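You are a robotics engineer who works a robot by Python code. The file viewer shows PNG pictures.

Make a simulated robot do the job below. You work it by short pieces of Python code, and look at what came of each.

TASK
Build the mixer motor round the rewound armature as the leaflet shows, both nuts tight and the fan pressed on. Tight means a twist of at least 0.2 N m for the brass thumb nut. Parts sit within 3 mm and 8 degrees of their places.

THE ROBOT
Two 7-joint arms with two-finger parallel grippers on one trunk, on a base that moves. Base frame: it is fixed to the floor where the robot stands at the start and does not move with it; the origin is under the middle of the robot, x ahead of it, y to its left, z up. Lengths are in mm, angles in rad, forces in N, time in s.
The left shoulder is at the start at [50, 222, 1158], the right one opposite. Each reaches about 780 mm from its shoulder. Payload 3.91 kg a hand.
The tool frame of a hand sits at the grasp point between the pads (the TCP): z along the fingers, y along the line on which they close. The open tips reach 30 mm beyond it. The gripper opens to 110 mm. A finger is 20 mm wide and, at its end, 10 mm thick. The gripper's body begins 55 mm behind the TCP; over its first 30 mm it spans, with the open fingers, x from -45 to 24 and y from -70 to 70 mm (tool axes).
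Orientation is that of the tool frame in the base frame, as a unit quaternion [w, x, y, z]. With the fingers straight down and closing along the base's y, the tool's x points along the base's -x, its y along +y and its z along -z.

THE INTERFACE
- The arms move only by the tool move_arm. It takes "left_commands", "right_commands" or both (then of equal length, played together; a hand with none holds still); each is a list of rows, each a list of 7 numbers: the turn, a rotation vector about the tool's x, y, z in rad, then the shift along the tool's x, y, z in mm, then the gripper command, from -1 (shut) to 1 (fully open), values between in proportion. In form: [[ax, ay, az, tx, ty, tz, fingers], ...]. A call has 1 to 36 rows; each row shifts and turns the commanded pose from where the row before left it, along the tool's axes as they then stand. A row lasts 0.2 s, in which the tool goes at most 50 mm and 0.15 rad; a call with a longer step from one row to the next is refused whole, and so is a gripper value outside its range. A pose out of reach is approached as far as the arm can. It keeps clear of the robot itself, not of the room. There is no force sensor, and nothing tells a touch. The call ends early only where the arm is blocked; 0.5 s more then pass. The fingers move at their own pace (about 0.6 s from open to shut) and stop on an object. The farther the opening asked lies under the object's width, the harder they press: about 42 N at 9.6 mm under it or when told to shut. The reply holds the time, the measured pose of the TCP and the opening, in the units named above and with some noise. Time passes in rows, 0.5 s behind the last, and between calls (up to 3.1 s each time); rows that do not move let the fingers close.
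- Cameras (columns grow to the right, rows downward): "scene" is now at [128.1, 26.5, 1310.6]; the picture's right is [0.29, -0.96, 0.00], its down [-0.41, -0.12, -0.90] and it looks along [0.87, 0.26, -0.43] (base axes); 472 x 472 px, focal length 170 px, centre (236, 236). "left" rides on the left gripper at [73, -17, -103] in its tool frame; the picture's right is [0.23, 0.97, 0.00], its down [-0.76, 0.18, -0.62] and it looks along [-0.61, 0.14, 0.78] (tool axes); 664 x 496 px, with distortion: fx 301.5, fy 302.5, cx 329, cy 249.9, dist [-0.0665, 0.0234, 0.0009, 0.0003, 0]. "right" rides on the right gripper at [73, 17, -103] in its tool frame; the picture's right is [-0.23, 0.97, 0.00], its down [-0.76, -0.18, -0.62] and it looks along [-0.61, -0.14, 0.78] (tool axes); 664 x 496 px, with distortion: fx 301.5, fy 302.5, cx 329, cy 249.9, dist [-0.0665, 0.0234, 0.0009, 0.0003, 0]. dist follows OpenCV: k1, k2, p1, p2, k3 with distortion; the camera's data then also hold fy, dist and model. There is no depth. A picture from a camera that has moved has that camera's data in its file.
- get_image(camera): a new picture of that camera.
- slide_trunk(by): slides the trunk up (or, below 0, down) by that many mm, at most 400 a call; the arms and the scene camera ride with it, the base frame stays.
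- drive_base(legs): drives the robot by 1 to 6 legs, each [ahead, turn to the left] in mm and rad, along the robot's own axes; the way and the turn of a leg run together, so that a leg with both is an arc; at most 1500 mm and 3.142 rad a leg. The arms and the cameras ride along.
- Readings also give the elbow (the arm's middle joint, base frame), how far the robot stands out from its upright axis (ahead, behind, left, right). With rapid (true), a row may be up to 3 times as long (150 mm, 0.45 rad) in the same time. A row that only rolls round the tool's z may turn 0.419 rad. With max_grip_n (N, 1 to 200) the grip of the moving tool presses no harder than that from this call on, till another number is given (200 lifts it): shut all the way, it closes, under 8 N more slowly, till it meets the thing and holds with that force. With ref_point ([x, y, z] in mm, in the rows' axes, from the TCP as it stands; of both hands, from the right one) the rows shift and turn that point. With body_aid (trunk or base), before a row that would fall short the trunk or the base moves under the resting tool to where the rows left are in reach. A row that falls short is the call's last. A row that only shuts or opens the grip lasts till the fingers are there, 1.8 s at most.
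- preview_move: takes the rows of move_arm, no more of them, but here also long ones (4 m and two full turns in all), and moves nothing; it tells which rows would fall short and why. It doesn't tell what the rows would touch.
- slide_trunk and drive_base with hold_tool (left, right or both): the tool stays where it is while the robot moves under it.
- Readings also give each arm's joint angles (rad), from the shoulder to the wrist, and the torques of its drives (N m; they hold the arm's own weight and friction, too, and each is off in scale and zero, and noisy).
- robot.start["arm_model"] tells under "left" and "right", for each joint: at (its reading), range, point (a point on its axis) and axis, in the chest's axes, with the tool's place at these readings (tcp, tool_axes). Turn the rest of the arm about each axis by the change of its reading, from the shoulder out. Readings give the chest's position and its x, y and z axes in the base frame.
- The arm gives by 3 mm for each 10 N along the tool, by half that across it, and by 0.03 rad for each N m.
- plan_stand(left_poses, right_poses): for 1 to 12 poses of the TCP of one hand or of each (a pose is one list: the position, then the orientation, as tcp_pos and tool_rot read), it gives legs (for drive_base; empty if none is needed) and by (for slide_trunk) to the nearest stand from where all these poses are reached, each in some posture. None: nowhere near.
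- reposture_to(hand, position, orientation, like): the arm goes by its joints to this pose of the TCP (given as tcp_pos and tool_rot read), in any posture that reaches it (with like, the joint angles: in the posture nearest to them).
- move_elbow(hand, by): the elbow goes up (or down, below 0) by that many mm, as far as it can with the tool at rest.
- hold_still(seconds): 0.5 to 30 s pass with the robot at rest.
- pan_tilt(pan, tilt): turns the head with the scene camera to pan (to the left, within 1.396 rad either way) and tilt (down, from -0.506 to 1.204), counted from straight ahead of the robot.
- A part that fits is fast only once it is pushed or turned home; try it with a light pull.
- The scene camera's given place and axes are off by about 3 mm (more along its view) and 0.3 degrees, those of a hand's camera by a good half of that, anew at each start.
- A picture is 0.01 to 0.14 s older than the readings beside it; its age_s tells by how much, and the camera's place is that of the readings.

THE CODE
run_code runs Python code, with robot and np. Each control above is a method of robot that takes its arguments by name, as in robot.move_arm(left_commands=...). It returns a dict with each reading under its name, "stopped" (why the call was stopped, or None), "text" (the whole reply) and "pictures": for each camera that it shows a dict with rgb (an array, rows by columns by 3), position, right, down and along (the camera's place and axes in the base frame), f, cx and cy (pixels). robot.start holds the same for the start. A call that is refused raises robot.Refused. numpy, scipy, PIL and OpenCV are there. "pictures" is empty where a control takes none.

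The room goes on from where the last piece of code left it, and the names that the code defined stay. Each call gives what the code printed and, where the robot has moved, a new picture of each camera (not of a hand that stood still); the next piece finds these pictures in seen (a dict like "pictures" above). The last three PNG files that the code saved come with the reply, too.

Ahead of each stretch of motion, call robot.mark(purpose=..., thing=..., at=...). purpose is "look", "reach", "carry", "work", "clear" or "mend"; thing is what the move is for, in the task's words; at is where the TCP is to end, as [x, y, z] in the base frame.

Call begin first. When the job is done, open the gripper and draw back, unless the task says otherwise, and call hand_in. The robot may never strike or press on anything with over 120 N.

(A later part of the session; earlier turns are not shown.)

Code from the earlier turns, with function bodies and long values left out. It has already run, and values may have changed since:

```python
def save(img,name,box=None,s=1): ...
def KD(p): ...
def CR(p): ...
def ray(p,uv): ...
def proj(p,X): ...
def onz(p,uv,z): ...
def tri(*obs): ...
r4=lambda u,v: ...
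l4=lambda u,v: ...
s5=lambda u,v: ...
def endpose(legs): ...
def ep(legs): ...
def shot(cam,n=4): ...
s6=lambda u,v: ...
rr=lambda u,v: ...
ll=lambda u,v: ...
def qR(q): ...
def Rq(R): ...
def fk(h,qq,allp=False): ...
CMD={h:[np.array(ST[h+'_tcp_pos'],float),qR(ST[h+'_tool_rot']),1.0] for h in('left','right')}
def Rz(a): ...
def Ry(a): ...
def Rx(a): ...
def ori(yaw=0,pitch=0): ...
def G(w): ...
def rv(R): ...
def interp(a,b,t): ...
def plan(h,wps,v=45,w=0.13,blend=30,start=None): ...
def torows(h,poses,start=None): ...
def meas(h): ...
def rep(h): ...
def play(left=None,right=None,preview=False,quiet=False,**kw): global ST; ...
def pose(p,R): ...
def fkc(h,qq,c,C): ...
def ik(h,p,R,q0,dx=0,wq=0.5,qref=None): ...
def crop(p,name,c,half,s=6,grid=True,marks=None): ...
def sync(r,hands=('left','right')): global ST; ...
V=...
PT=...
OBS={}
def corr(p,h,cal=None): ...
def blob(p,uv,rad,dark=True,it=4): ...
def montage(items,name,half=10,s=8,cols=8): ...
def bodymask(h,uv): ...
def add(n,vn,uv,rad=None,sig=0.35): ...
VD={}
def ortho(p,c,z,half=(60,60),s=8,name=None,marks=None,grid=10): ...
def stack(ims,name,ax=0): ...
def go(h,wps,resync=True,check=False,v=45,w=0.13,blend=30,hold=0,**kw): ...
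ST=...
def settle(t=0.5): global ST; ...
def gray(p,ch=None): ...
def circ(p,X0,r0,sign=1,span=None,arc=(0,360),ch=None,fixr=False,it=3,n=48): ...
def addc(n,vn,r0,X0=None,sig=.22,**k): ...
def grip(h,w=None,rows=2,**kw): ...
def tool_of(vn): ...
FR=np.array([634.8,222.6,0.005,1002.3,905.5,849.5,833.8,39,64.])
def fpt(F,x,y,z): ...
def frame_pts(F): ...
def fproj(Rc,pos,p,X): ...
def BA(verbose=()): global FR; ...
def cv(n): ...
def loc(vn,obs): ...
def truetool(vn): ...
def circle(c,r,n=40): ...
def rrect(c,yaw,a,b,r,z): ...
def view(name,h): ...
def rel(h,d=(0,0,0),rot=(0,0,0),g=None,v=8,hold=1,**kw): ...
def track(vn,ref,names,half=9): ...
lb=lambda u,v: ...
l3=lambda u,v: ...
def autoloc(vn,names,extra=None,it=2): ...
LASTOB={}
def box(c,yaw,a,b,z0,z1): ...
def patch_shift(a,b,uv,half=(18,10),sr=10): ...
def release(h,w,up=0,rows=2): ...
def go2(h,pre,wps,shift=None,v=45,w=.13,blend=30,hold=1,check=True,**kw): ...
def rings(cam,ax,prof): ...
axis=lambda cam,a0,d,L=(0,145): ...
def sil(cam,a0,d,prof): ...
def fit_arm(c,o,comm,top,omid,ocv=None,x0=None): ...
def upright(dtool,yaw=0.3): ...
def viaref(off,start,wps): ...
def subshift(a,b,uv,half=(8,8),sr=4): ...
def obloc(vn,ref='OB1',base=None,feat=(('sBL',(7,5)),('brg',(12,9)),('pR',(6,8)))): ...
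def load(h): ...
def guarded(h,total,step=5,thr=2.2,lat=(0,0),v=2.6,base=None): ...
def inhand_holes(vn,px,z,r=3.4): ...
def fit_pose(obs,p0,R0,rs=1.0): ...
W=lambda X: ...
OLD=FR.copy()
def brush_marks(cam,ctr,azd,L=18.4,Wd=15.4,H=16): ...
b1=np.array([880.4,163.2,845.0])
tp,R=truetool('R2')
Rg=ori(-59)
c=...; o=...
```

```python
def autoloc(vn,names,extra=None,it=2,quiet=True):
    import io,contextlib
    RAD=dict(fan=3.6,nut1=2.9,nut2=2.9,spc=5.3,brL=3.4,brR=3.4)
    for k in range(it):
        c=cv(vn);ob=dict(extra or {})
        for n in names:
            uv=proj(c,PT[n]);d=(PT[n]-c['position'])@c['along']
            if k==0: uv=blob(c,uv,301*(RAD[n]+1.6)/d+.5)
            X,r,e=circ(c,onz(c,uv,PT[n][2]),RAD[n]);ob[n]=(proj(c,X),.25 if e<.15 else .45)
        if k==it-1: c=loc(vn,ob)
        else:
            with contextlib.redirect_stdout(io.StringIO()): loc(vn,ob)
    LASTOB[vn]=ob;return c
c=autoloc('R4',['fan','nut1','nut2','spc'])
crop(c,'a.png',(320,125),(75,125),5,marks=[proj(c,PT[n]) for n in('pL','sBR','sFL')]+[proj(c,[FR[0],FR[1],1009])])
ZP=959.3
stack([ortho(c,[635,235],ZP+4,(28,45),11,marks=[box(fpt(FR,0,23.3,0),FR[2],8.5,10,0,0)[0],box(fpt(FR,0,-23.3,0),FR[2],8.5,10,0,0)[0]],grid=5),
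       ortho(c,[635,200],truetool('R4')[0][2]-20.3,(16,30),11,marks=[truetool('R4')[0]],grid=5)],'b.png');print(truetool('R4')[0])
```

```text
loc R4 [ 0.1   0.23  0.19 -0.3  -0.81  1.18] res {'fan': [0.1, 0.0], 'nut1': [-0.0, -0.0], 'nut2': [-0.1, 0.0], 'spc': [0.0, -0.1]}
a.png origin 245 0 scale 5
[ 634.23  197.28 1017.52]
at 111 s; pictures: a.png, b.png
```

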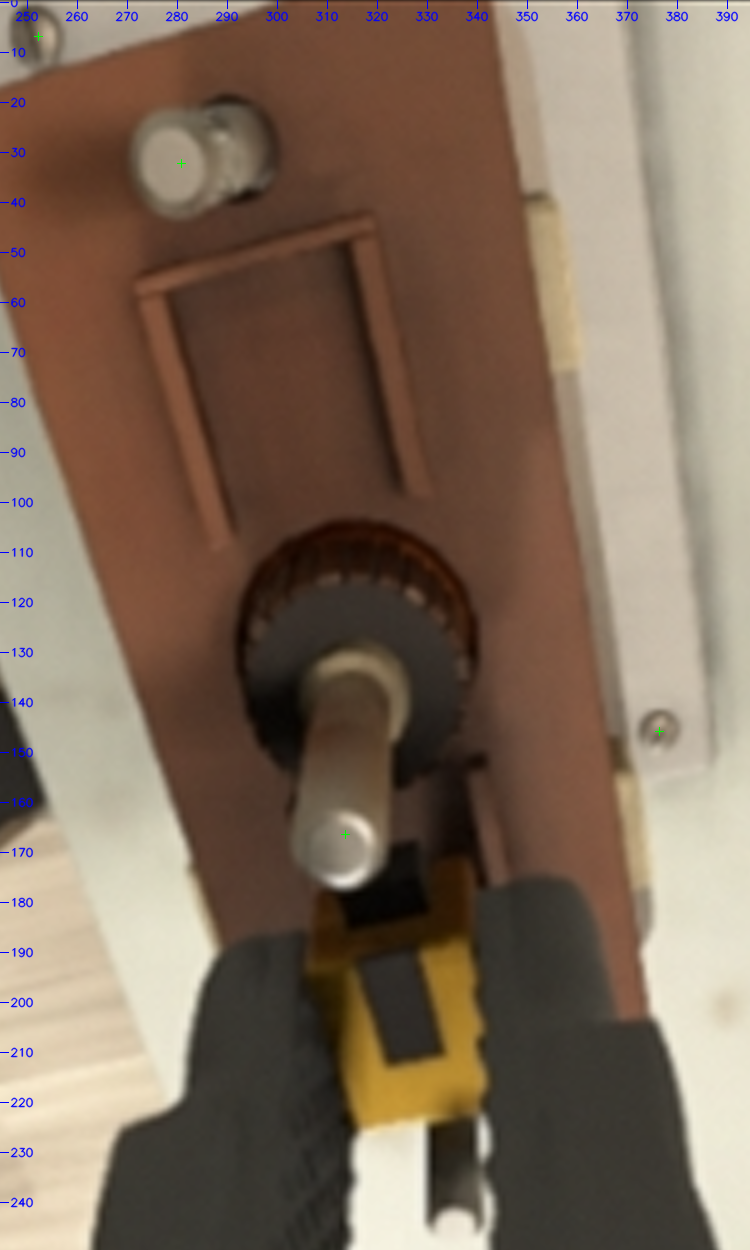

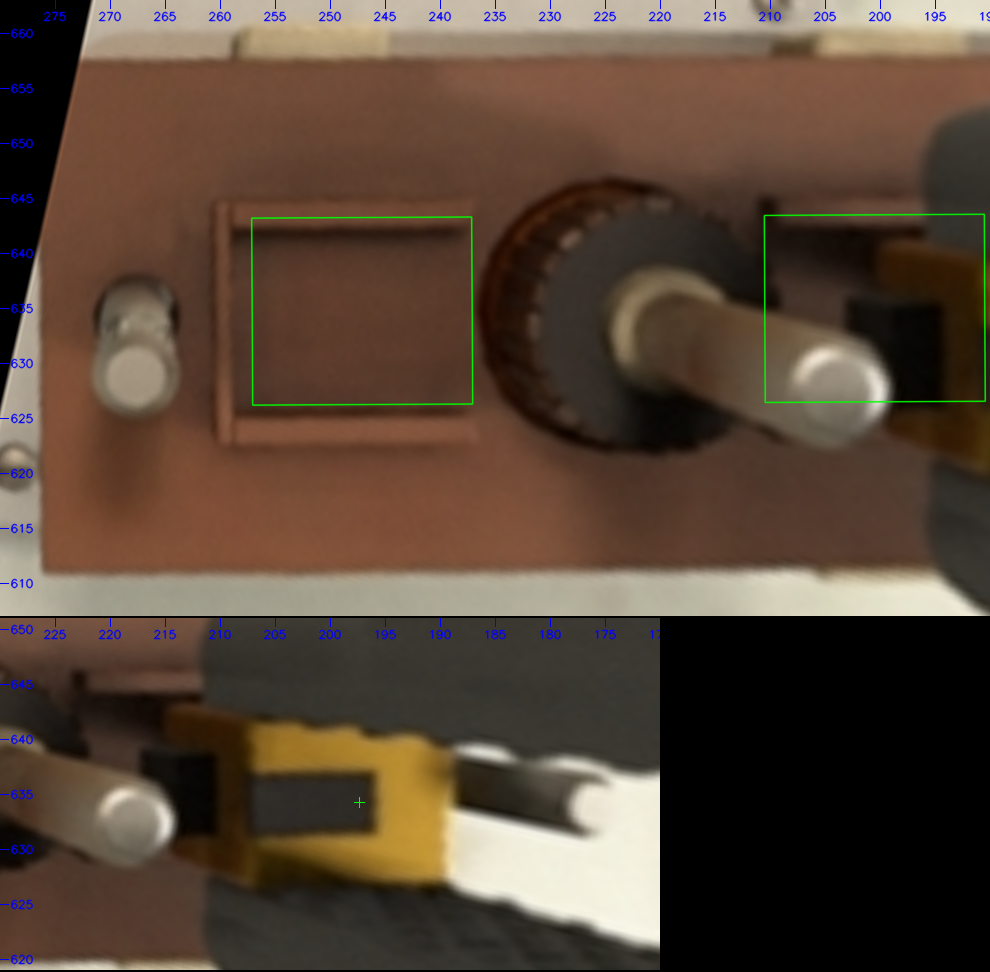

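```python
rel('right',(-0.35,0.65,-9),(-0.3,0,-0.4),v=5,hold=0)
ok=guarded('right',17,step=4.25,v=2.2)
c=view('R5','right');o=view('LO3','left');c=autoloc('R5',['fan','nut1','nut2','spc']);tp=truetool('R5')[0];print(tp)
crop(o,'b.png',(305,105),(45,45),11);ortho(c,[635,215],tp[2]-20.3,(22,40),12,'a.png',marks=[tp],grid=5);
```

```text
right tcp [ 633.6  198.8 1008.6] err [-1.05 -2.25 -0.4 ] rot err deg [ 0.14 -0.16  0.59] w 14.6 q [ 1.88  0.32 -1.7   2.1  -1.33  1.4   0.14] tq [10.59  0.98  4.23 -0.15  0.    0.04  0.08] elbow [654.8, -85.2, 1243.0]
down 4.2 tcp [ 633.2  199.1 1003.5] lag -0.9 load 15.32 tq [10.76, 0.73, 4.56, 0.07, -0.01, 0.08, 0.02]
down 8.5 tcp [632.4 199.2 999.4] lag -0.7 load 14.89 tq [10.48, 0.07, 4.41, 0.3, -0.05, 0.03, 0.01]
down 12.8 tcp [634.4 200.8 998.4] lag 2.5 load 12.59 tq [9.29, 0.31, 3.3, 0.27, -0.04, -0.09, 0.02]
contact
loc R5 [ 0.27  1.07  0.56 -2.04 -0.79  2.02] res {'fan': [0.1, 0.1], 'nut1': [-0.0, -0.0], 'nut2': [-0.2, 0.1], 'spc': [0.0, -0.0]}
[634.28 199.41 998.78]
b.png origin 260 60 scale 11
at 114 s; pictures: scene, right, b.png, a.png
```

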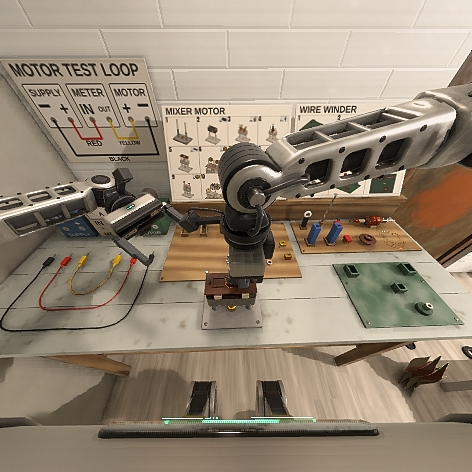

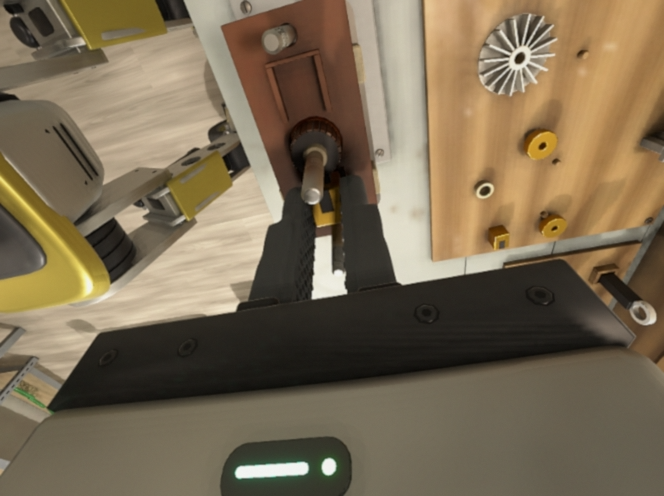

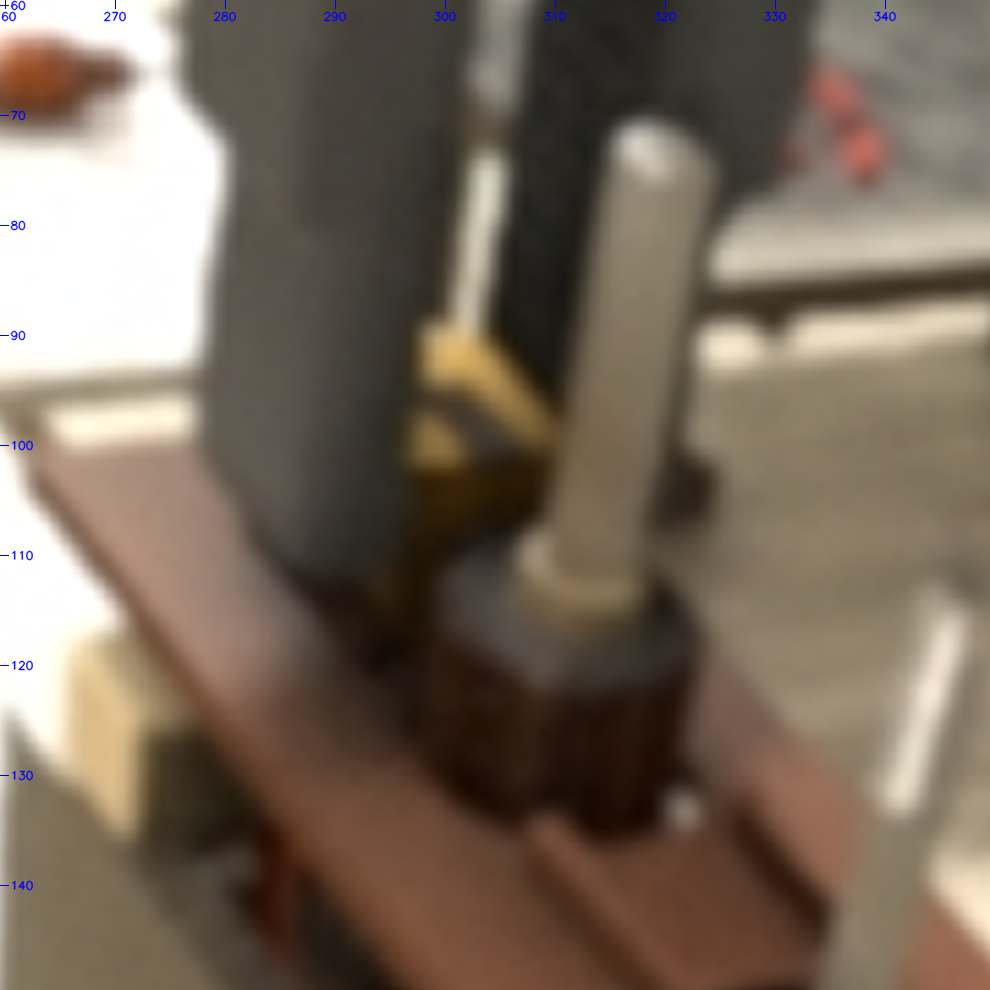

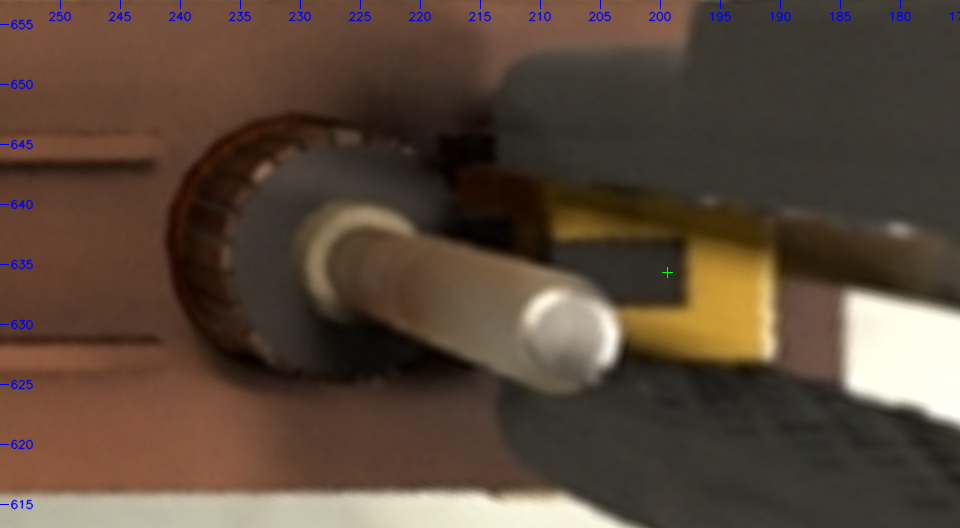

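```python
p0,R0,g=CMD['right']
play(right=[[p0+[-0.3,-0.7,2.5],R0,g],[p0+[-0.5,-1.4,2.5],R0,g],[p0+[-0.5,-1.4,0],R0,g],[p0+[-0.5,-1.4,-2.5],R0,g]])
c=view('R6','right');o=view('LO4','left');c=autoloc('R6',['fan','nut1','nut2','spc']);tp=truetool('R6')[0];print(tp,load('right'))
cc=autoloc('R3',['nut1','spc']);print('at grasp',truetool('R3')[0])
stack([crop(V[v][0],None,(300,105),(32,28),11) for v in('LO3','LO4')],'b.png',1)
```

```text
right tcp [632.5 197.2 999. ] err [-1.65 -2.45  5.25] rot err deg [ 0.38 -0.4   0.59] w 14.6 q [ 1.86  0.32 -1.72  2.11 -1.36  1.38  0.15] tq [ 7.76  0.4   0.82  0.51 -0.09  0.08 -0.02] elbow [658.1, -87.9, 1237.4]
loc R6 [ 0.53 -0.28 -0.26  1.08  0.86  0.56] res {'fan': [0.1, 0.0], 'nut1': [-0.0, -0.1], 'nut2': [-0.1, 0.2], 'spc': [0.0, -0.1]}
[633.23 197.54 998.95] 8.58
loc R3 [ 0.83  0.72  0.02 -1.02  0.3  -0.38] res {'nut1': [0.1, 0.0], 'spc': [-0.1, 0.0]}
at grasp [879.73 163.21 866.5 ]
at 115 s; pictures: scene, b.png
```

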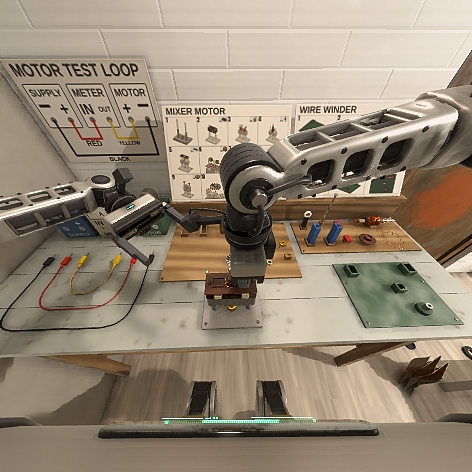

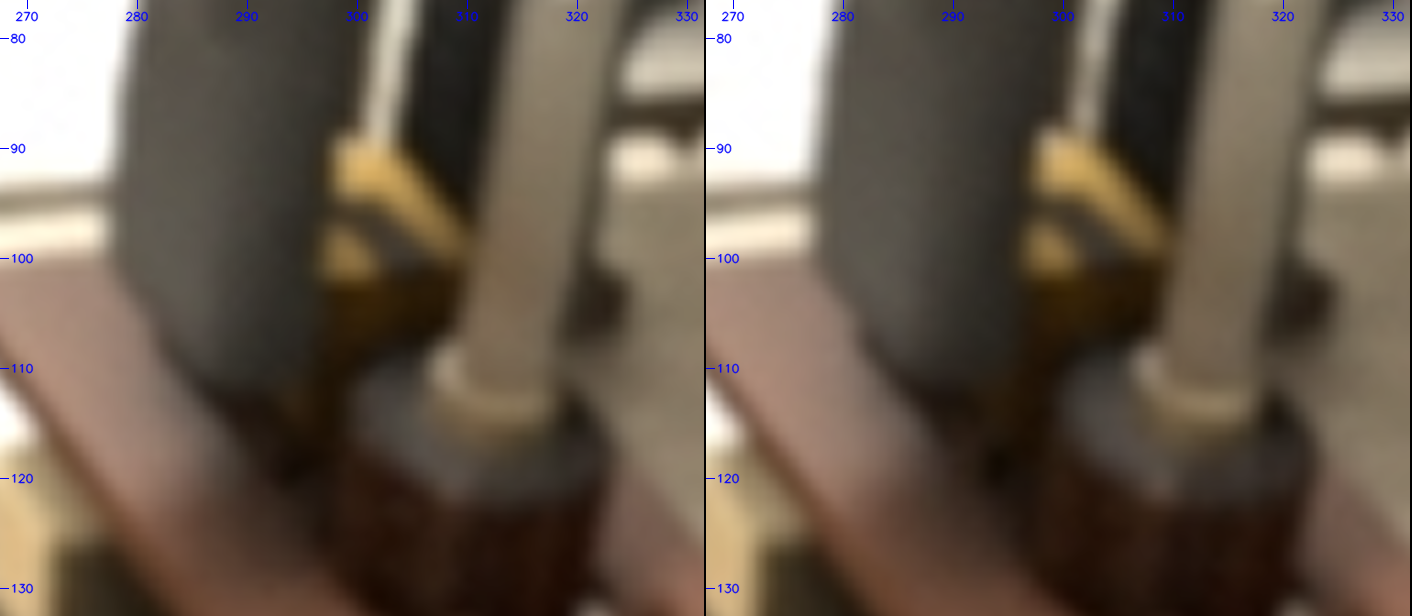

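```python
LOREF={n:OBS[(n,'LO1')] for n in('pL','pR','sFL','sBL','sBR','brg','nut1','nut2','spc')}
def loloc(vn): return obloc(vn,'LO1',LOREF,feat=(('sFL',(8,8)),('sBL',(8,8)),('sBR',(8,6))))
o=loloc('LO4');c=cv('R6')
ims=[]
for zp,zb in((959.3,978.2),):
    pm=[proj(o,box([634.0,223.8],FR[2],23.4,53,zp,zp)[0])]+[proj(o,box(fpt([634.0,223.8,FR[2]],0,24,0),FR[2],8.65,11,zp+4,zp+4)[0])]
    bm=[proj(o,x) for x in box([633.2,198.3],FR[2],7.7,9.2,zb,zb-16.5)]
    crop(o,'b.png',(310,128),(56,48),10,marks=pm+bm)
ortho(c,[635,215],978.2,(22,40),12,'a.png',marks=[box([633.2,198.3],FR[2],7.7,9.2,0,0)[0]],grid=5);
```

```text
shifts [(array([-0.08,  0.02]), 1.0), (array([-0.06,  0.11]), 1.0), (array([-0.23,  0.12]), 0.99)]
loc LO4 [ 0.23 -0.32 -0.44  0.59 -0.49 -0.73] res {'pL': [0.7, -0.1], 'pR': [0.3, -0.5], 'sFL': [-0.3, -0.1], 'sBL': [-0.2, -0.3], 'sBR': [-0.1, 0.3], 'brg': [0.4, 0.1], 'nut1': [-0.2, 0.4], 'nut2': [0.1, 0.1], 'spc': [-0.0, -0.1]}
b.png origin 254 80 scale 10
at 115 s; pictures: b.png, a.png
```

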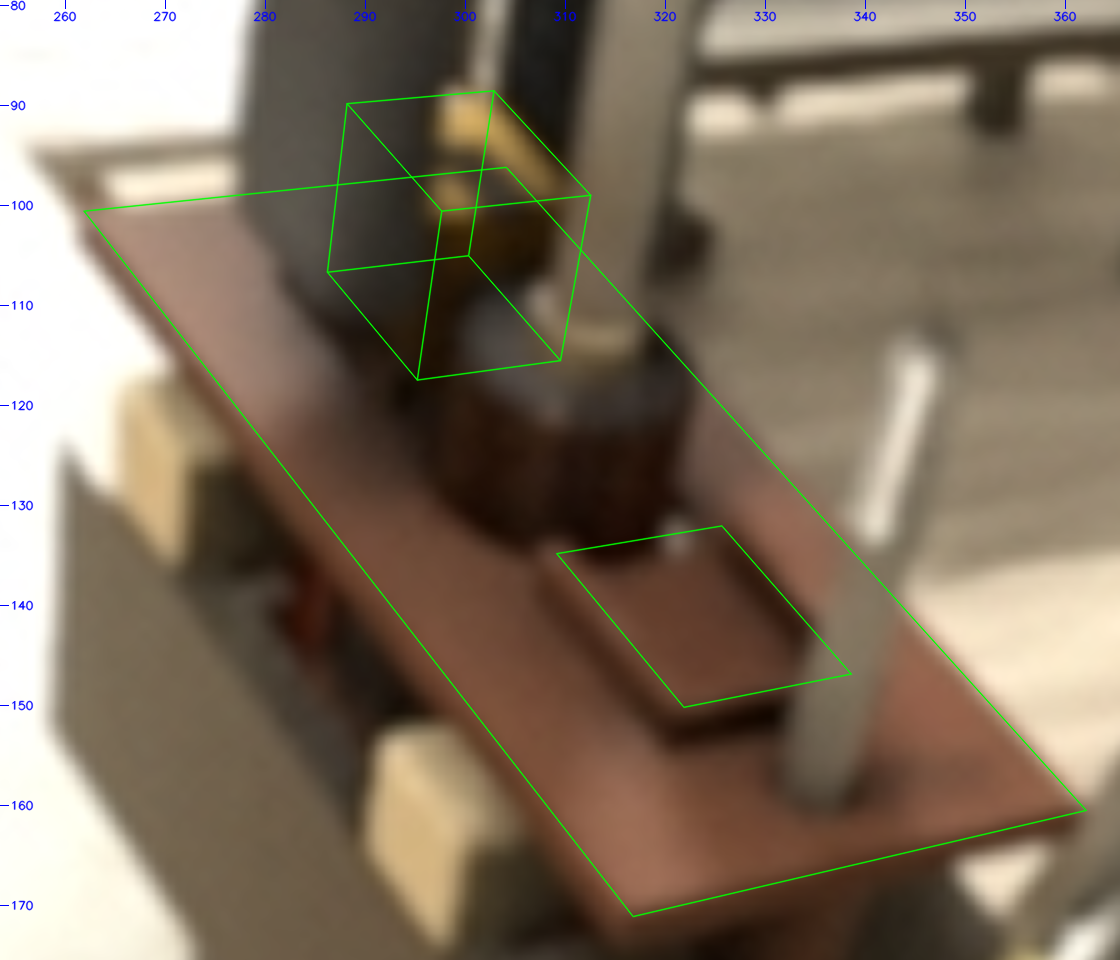

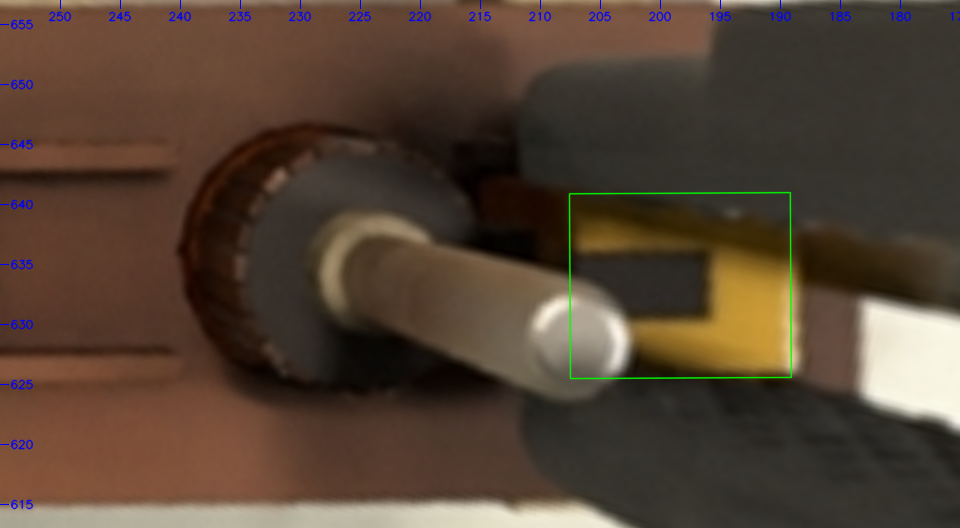

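```python
robot.mark(purpose="clear",thing="first brush",at=[634,198,1058])
p0,R0,g=CMD['right']
play(right=[[p0+[0.3,0.4,4.5],R0,g],[p0+[0.3,0.4,4.5],R0,G(27)]],quiet=True)
robot.mark(purpose="reach",thing="second brush",at=[791,39.5,866])
p=meas('right')[0]
go('right',[dict(p=p+[0,0,58],b=14,v=25),dict(p=[730,110,1040],b=60),dict(p=[791,39.5,950],R=ori(-86),g=G(32),b=25),dict(p=[791,39.5,890],v=22)],check=True,hold=1)
c=view('R7','right');o=view('LO5','left');o=loloc('LO5')
ortho(c,[791,39.5],845.4,(20,20),16,'a.png',grid=5,marks=[meas('right')[0]])
crop(o,'b.png',(305,112),(45,40),11,marks=[proj(o,x) for x in box([633.6,198.6],FR[2],7.7,9.2,976.3,959.4)]);
```

```text
right tcp [791.1  38.5 891.1] err [ 0.1 -1.   1.1] rot err deg [ 0.15  0.33 -0.35] w 32.0 q [ 1.59  0.68 -1.86  1.68 -1.58  1.3  -0.65] tq [13.53 -0.53  4.57  0.85  0.02  0.06  0.06] elbow [622.9, -182.7, 1160.0]
shifts [(array([ 0.35, -0.24]), 0.99), (array([ 0.32, -0.22]), 1.0), (array([ 0.14, -0.17]), 0.99)]
loc LO5 [ 0.43 -0.39 -0.69  0.57 -0.69  0.4 ] res {'pL': [0.9, -0.2], 'pR': [0.4, -0.5], 'sFL': [-0.3, -0.0], 'sBL': [-0.2, -0.3], 'sBR': [-0.1, 0.4], 'brg': [0.3, 0.1], 'nut1': [-0.2, 0.3], 'nut2': [0.1, 0.0], 'spc': [-0.1, -0.1]}
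b.png origin 260 72 scale 11
at 119 s; pictures: scene, right, a.png, b.png
```

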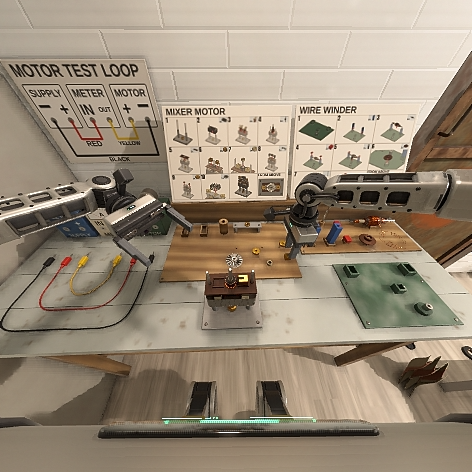

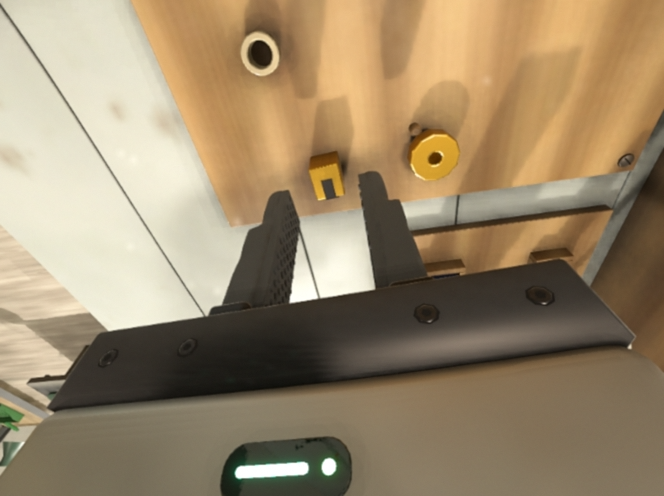

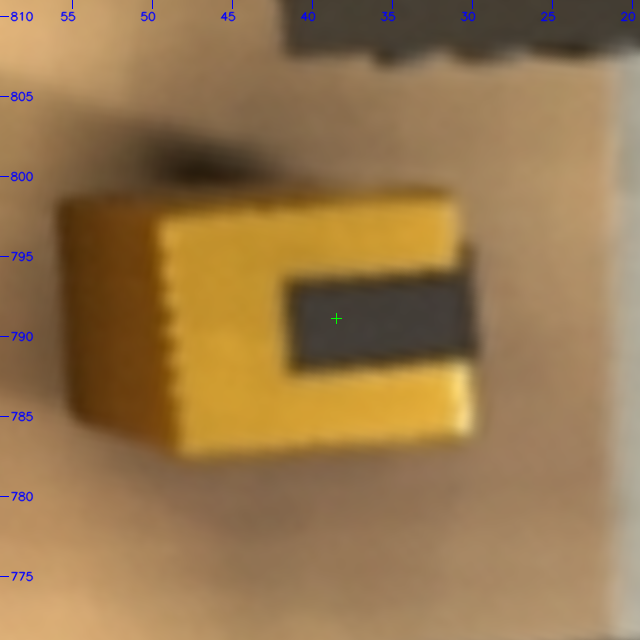

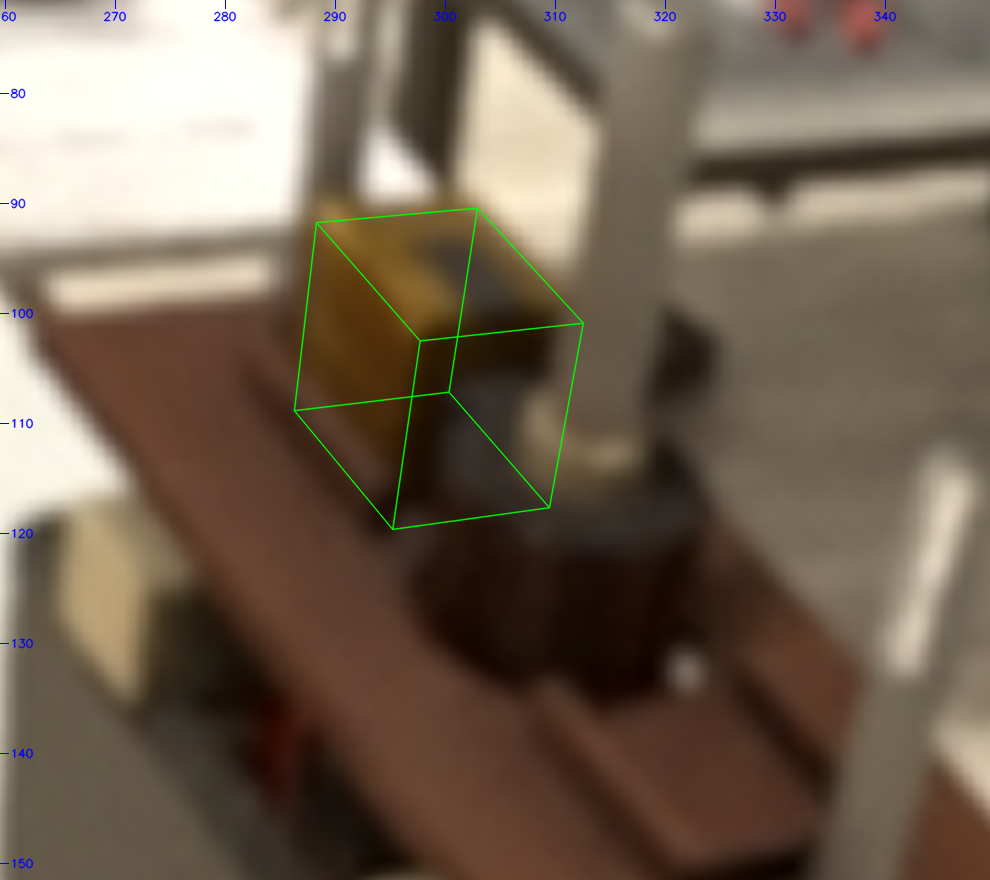

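```python
tp,R=truetool('R7');Rg=ori(-86.2)
rel('right',np.array([790.6,39.7,866.0])-tp,-np.degrees(rv(R@Rg.T)),v=12,hold=0,g=G(26),quiet=True)
grip('right',rows=2)
c=view('R8','right')
if 14<ST['right_width']<17:
    robot.mark(purpose="carry",thing="second brush",at=[634,248.8,998])
    p=meas('right')[0]
    go('right',[dict(p=p+[0,0,50],v=25,b=25),dict(p=[725,170,1062],R=ori(-88),b=55),dict(p=[634.5,250,1066],R=ori(-89.7),b=14),dict(p=[634.5,250,1019],v=14)],check=True,hold=2)
    c=view('R9','right');o=view('LO6','left');o=loloc('LO6');c=autoloc('R9',['fan','nut1','spc']);tp,R=truetool('R9');print(tp,np.degrees(rv(R@ori(-89.7).T)))
    crop(o,'b.png',(320,122),(48,48),10)
    stack([ortho(c,[635,245],ZP+4,(28,45),11,marks=[box(fpt([633.8,223.8,FR[2]],0,24,0),FR[2],8.65,11,0,0)[0]],grid=5),ortho(c,[635,245],tp[2]-20.8,(16,45),11,marks=[tp],grid=5)],'a.png')
```

```text
right tcp [790.2  39.1 865.9] err [-0.3 -1.6  1. ] rot err deg [-0.35  0.19 -0.1 ] w 14.7 q [ 1.55  0.66 -1.88  1.66 -1.63  1.25 -0.64] tq [13.41 -0.24  4.6   0.66  0.05  0.09 -0.02] elbow [624.8, -172.4, 1148.5]
right tcp [ 634.7  251.6 1018.4] err [ 0.2  1.6 -0.6] rot err deg [ 0.08 -0.08  0.02] w 14.7 q [ 1.88  0.14 -1.67  1.95 -1.3   1.41  0.17] tq [11.16  1.11  4.61 -0.67  0.1   0.17 -0.03] elbow [663.8, -34.6, 1247.3]
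shifts [(array([ 0.34, -0.28]), 0.98), (array([ 0.25, -0.23]), 1.0), (array([ 0.03, -0.22]), 0.99)]
loc LO6 [ 0.38 -0.41 -0.69  0.6  -0.71  0.48] res {'pL': [0.8, -0.3], 'pR': [0.4, -0.5], 'sFL': [-0.3, -0.0], 'sBL': [-0.3, -0.3], 'sBR': [-0.1, 0.4], 'brg': [0.3, 0.1], 'nut1': [-0.2, 0.3], 'nut2': [0.1, -0.0], 'spc': [-0.1, -0.1]}
loc R9 [-0.11  0.12  0.31 -0.19 -0.84  0.24] res {'fan': [0.0, 0.0], 'nut1': [-0.1, 0.1], 'spc': [0.0, -0.1]}
[ 634.43  251.35 1018.24] [ 0.11 -0.   -0.04]
b.png origin 272 74 scale 10
at 124 s; pictures: scene, right, b.png, a.png
```

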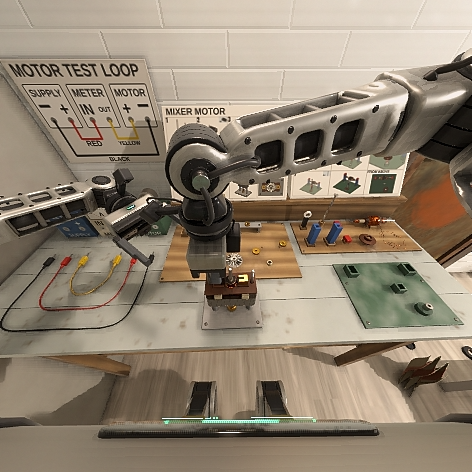

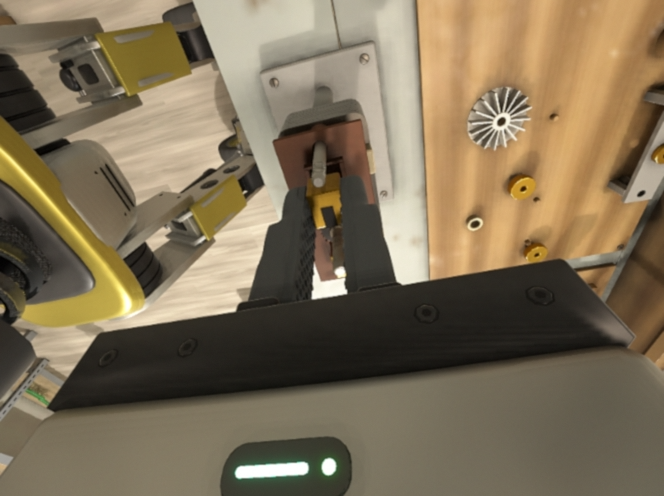

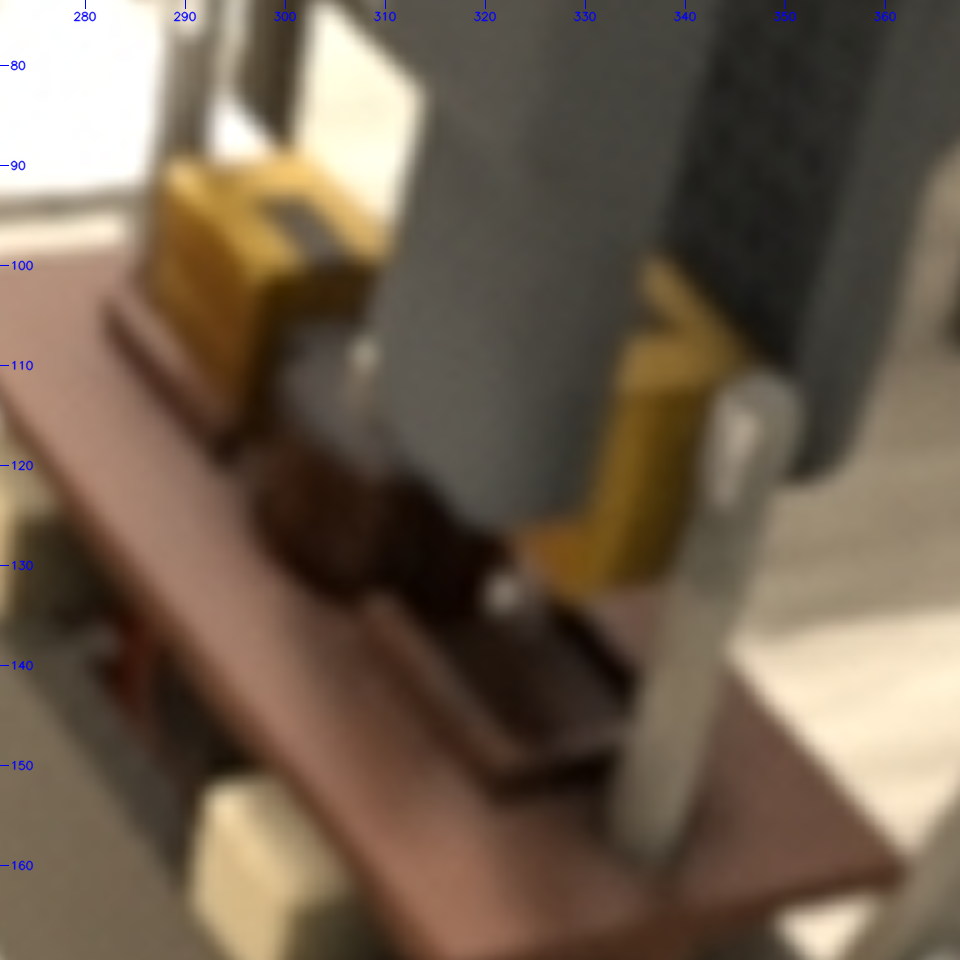

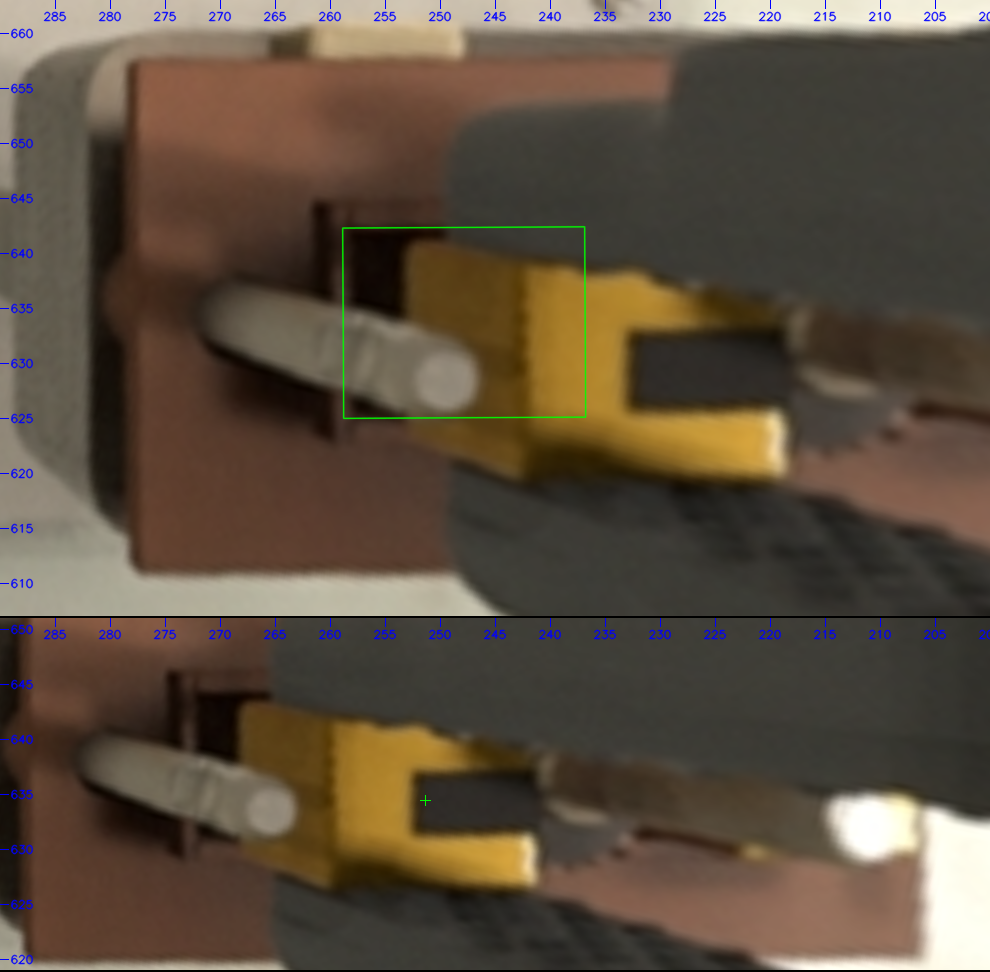

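```python
rel('right',(-0.45,-1.85,-9.5),v=5,hold=0)
ok=guarded('right',15,step=5,v=2.5)
c=view('R10','right');o=view('LO7','left');o=loloc('LO7');c=autoloc('R10',['fan','nut1','spc']);tp=truetool('R10')[0];print(tp)
crop(o,'b.png',(320,128),(48,42),10,marks=[proj(o,x) for x in box([633.8,248.7],FR[2],7.7,9.2,977,960)]);ortho(c,[635,245],tp[2]-20.8,(22,40),12,'a.png',marks=[tp],grid=5);
```

```text
right tcp [ 635.6  249.1 1007.7] err [ 1.55  0.95 -1.8 ] rot err deg [ 0.08 -0.08  0.02] w 14.7 q [ 1.87  0.15 -1.69  1.96 -1.32  1.4   0.17] tq [11.61  1.51  4.83  0.06  0.1   0.15 -0.01] elbow [664.9, -37.0, 1241.4]
down 5 tcp [ 634.6  247.2 1002.3] lag -0.4 load 15.41 tq [10.73, 0.65, 4.68, -0.1, 0.03, 0.08, 0.06]
down 10 tcp [634.3 249.  997.2] lag -0.5 load 15.68 tq [10.87, 1.27, 4.81, 0.07, 0.06, 0.08, -0.04]
down 15 tcp [634.  249.4 996.7] lag 4.0 load 11.58 tq [9.03, 0.67, 2.55, 1.03, 0.37, -0.15, 0.05]
contact
shifts [(array([ 0.29, -0.06]), 0.99), (array([0.27, 0.01]), 1.0), (array([-0.02,  0.04]), 0.98)]
loc LO7 [ 0.35 -0.36 -0.56  0.64 -0.68  0.31] res {'pL': [0.8, -0.2], 'pR': [0.4, -0.5], 'sFL': [-0.3, -0.1], 'sBL': [-0.2, -0.3], 'sBR': [-0.1, 0.3], 'brg': [0.3, 0.1], 'nut1': [-0.2, 0.3], 'nut2': [0.1, 0.0], 'spc': [-0.1, -0.1]}
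loc R10 [ 0.72  0.74 -0.21 -1.37  1.78  1.43] res {'fan': [0.1, 0.1], 'nut1': [0.0, -0.0], 'spc': [-0.0, 0.0]}
[634.79 248.62 997.43]
b.png origin 272 86 scale 10
at 127 s; pictures: scene, right, b.png, a.png
```

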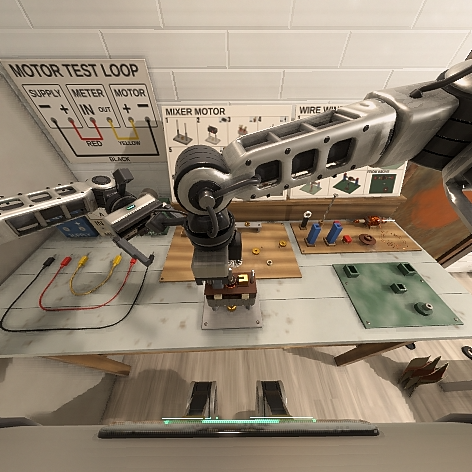

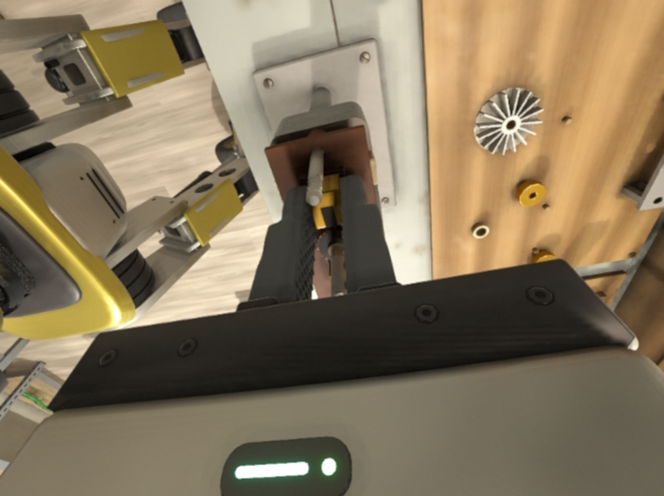

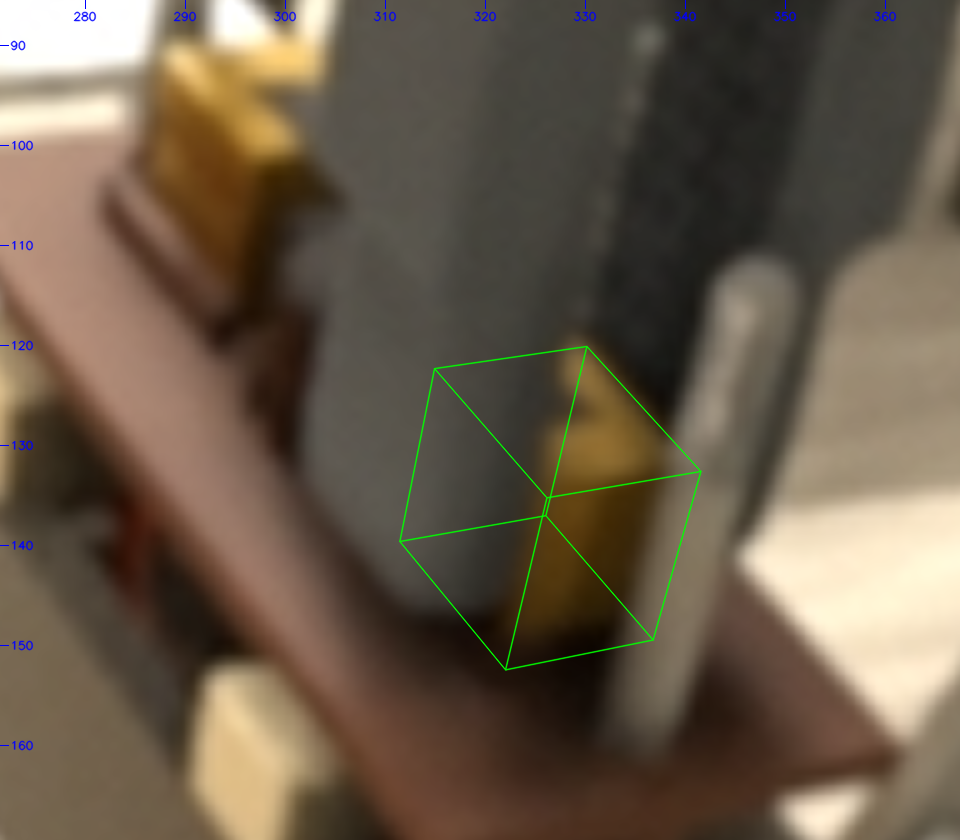

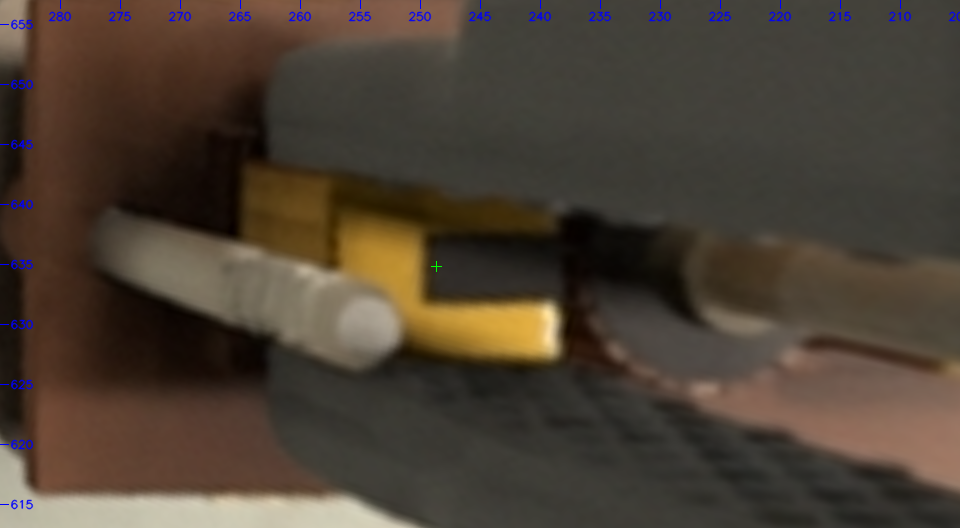

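```python
robot.mark(purpose="clear",thing="second brush",at=[634,249,1060])
play(right=release('right',27,3.5,1),quiet=True)
robot.mark(purpose="reach",thing="spacer ring",at=[771.4,101.2,861])
p=meas('right')[0]
go('right',[dict(p=p+[0,0,62],b=12,v=25),dict(p=[720,170,1052],b=55),dict(p=[771.4,101.2,950],R=ori(-89.7),g=G(30),b=25),dict(p=[771.4,101.2,884],v=22)],check=True,hold=1)
c=view('R11','right');o=view('LO8','left');o=loloc('LO8')
ortho(c,PT['spc'],PT['spc'][2],(15,18),20,'a.png',grid=5,marks=[meas('right')[0],PT['spc']])
crop(o,'b.png',(315,118),(48,50),10,marks=[proj(o,x) for x in box([633.8,248.5],FR[2],7.7,9.2,977,960)]);
print(circ(c,PT['spc'],5.5),circ(c,PT['spc'],7.6,sign=-1,span=1.3,ch=(0,0,1)))
```

```text
right tcp [771.6  99.2 883.2] err [ 0.2 -2.  -0.8] rot err deg [ 0.24 -0.08  0.1 ] w 30.4 q [ 1.57  0.54 -1.87  1.72 -1.62  1.27 -0.41] tq [12.74 -0.24  4.85  1.14  0.    0.03  0.1 ] elbow [645.4, -145.3, 1156.5]
shifts [(array([ 0.3 , -0.23]), 1.0), (array([ 0.26, -0.17]), 0.99), (array([ 0.12, -0.08]), 1.0)]
loc LO8 [ 0.41 -0.39 -0.72  0.63 -0.8   0.39] res {'pL': [0.9, -0.2], 'pR': [0.4, -0.5], 'sFL': [-0.3, -0.0], 'sBL': [-0.2, -0.3], 'sBR': [-0.1, 0.4], 'brg': [0.4, 0.1], 'nut1': [-0.2, 0.3], 'nut2': [0.1, 0.0], 'spc': [-0.1, -0.1]}
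b.png origin 267 68 scale 10
(array([771.09, 101.11, 836.39]), np.float64(5.691484475985374), 0.07447791298419384) (array([771.23, 101.19, 836.39]), np.float64(8.325977687035918), 0.16128638001111975)
at 131 s; pictures: scene, right, a.png, b.png
```

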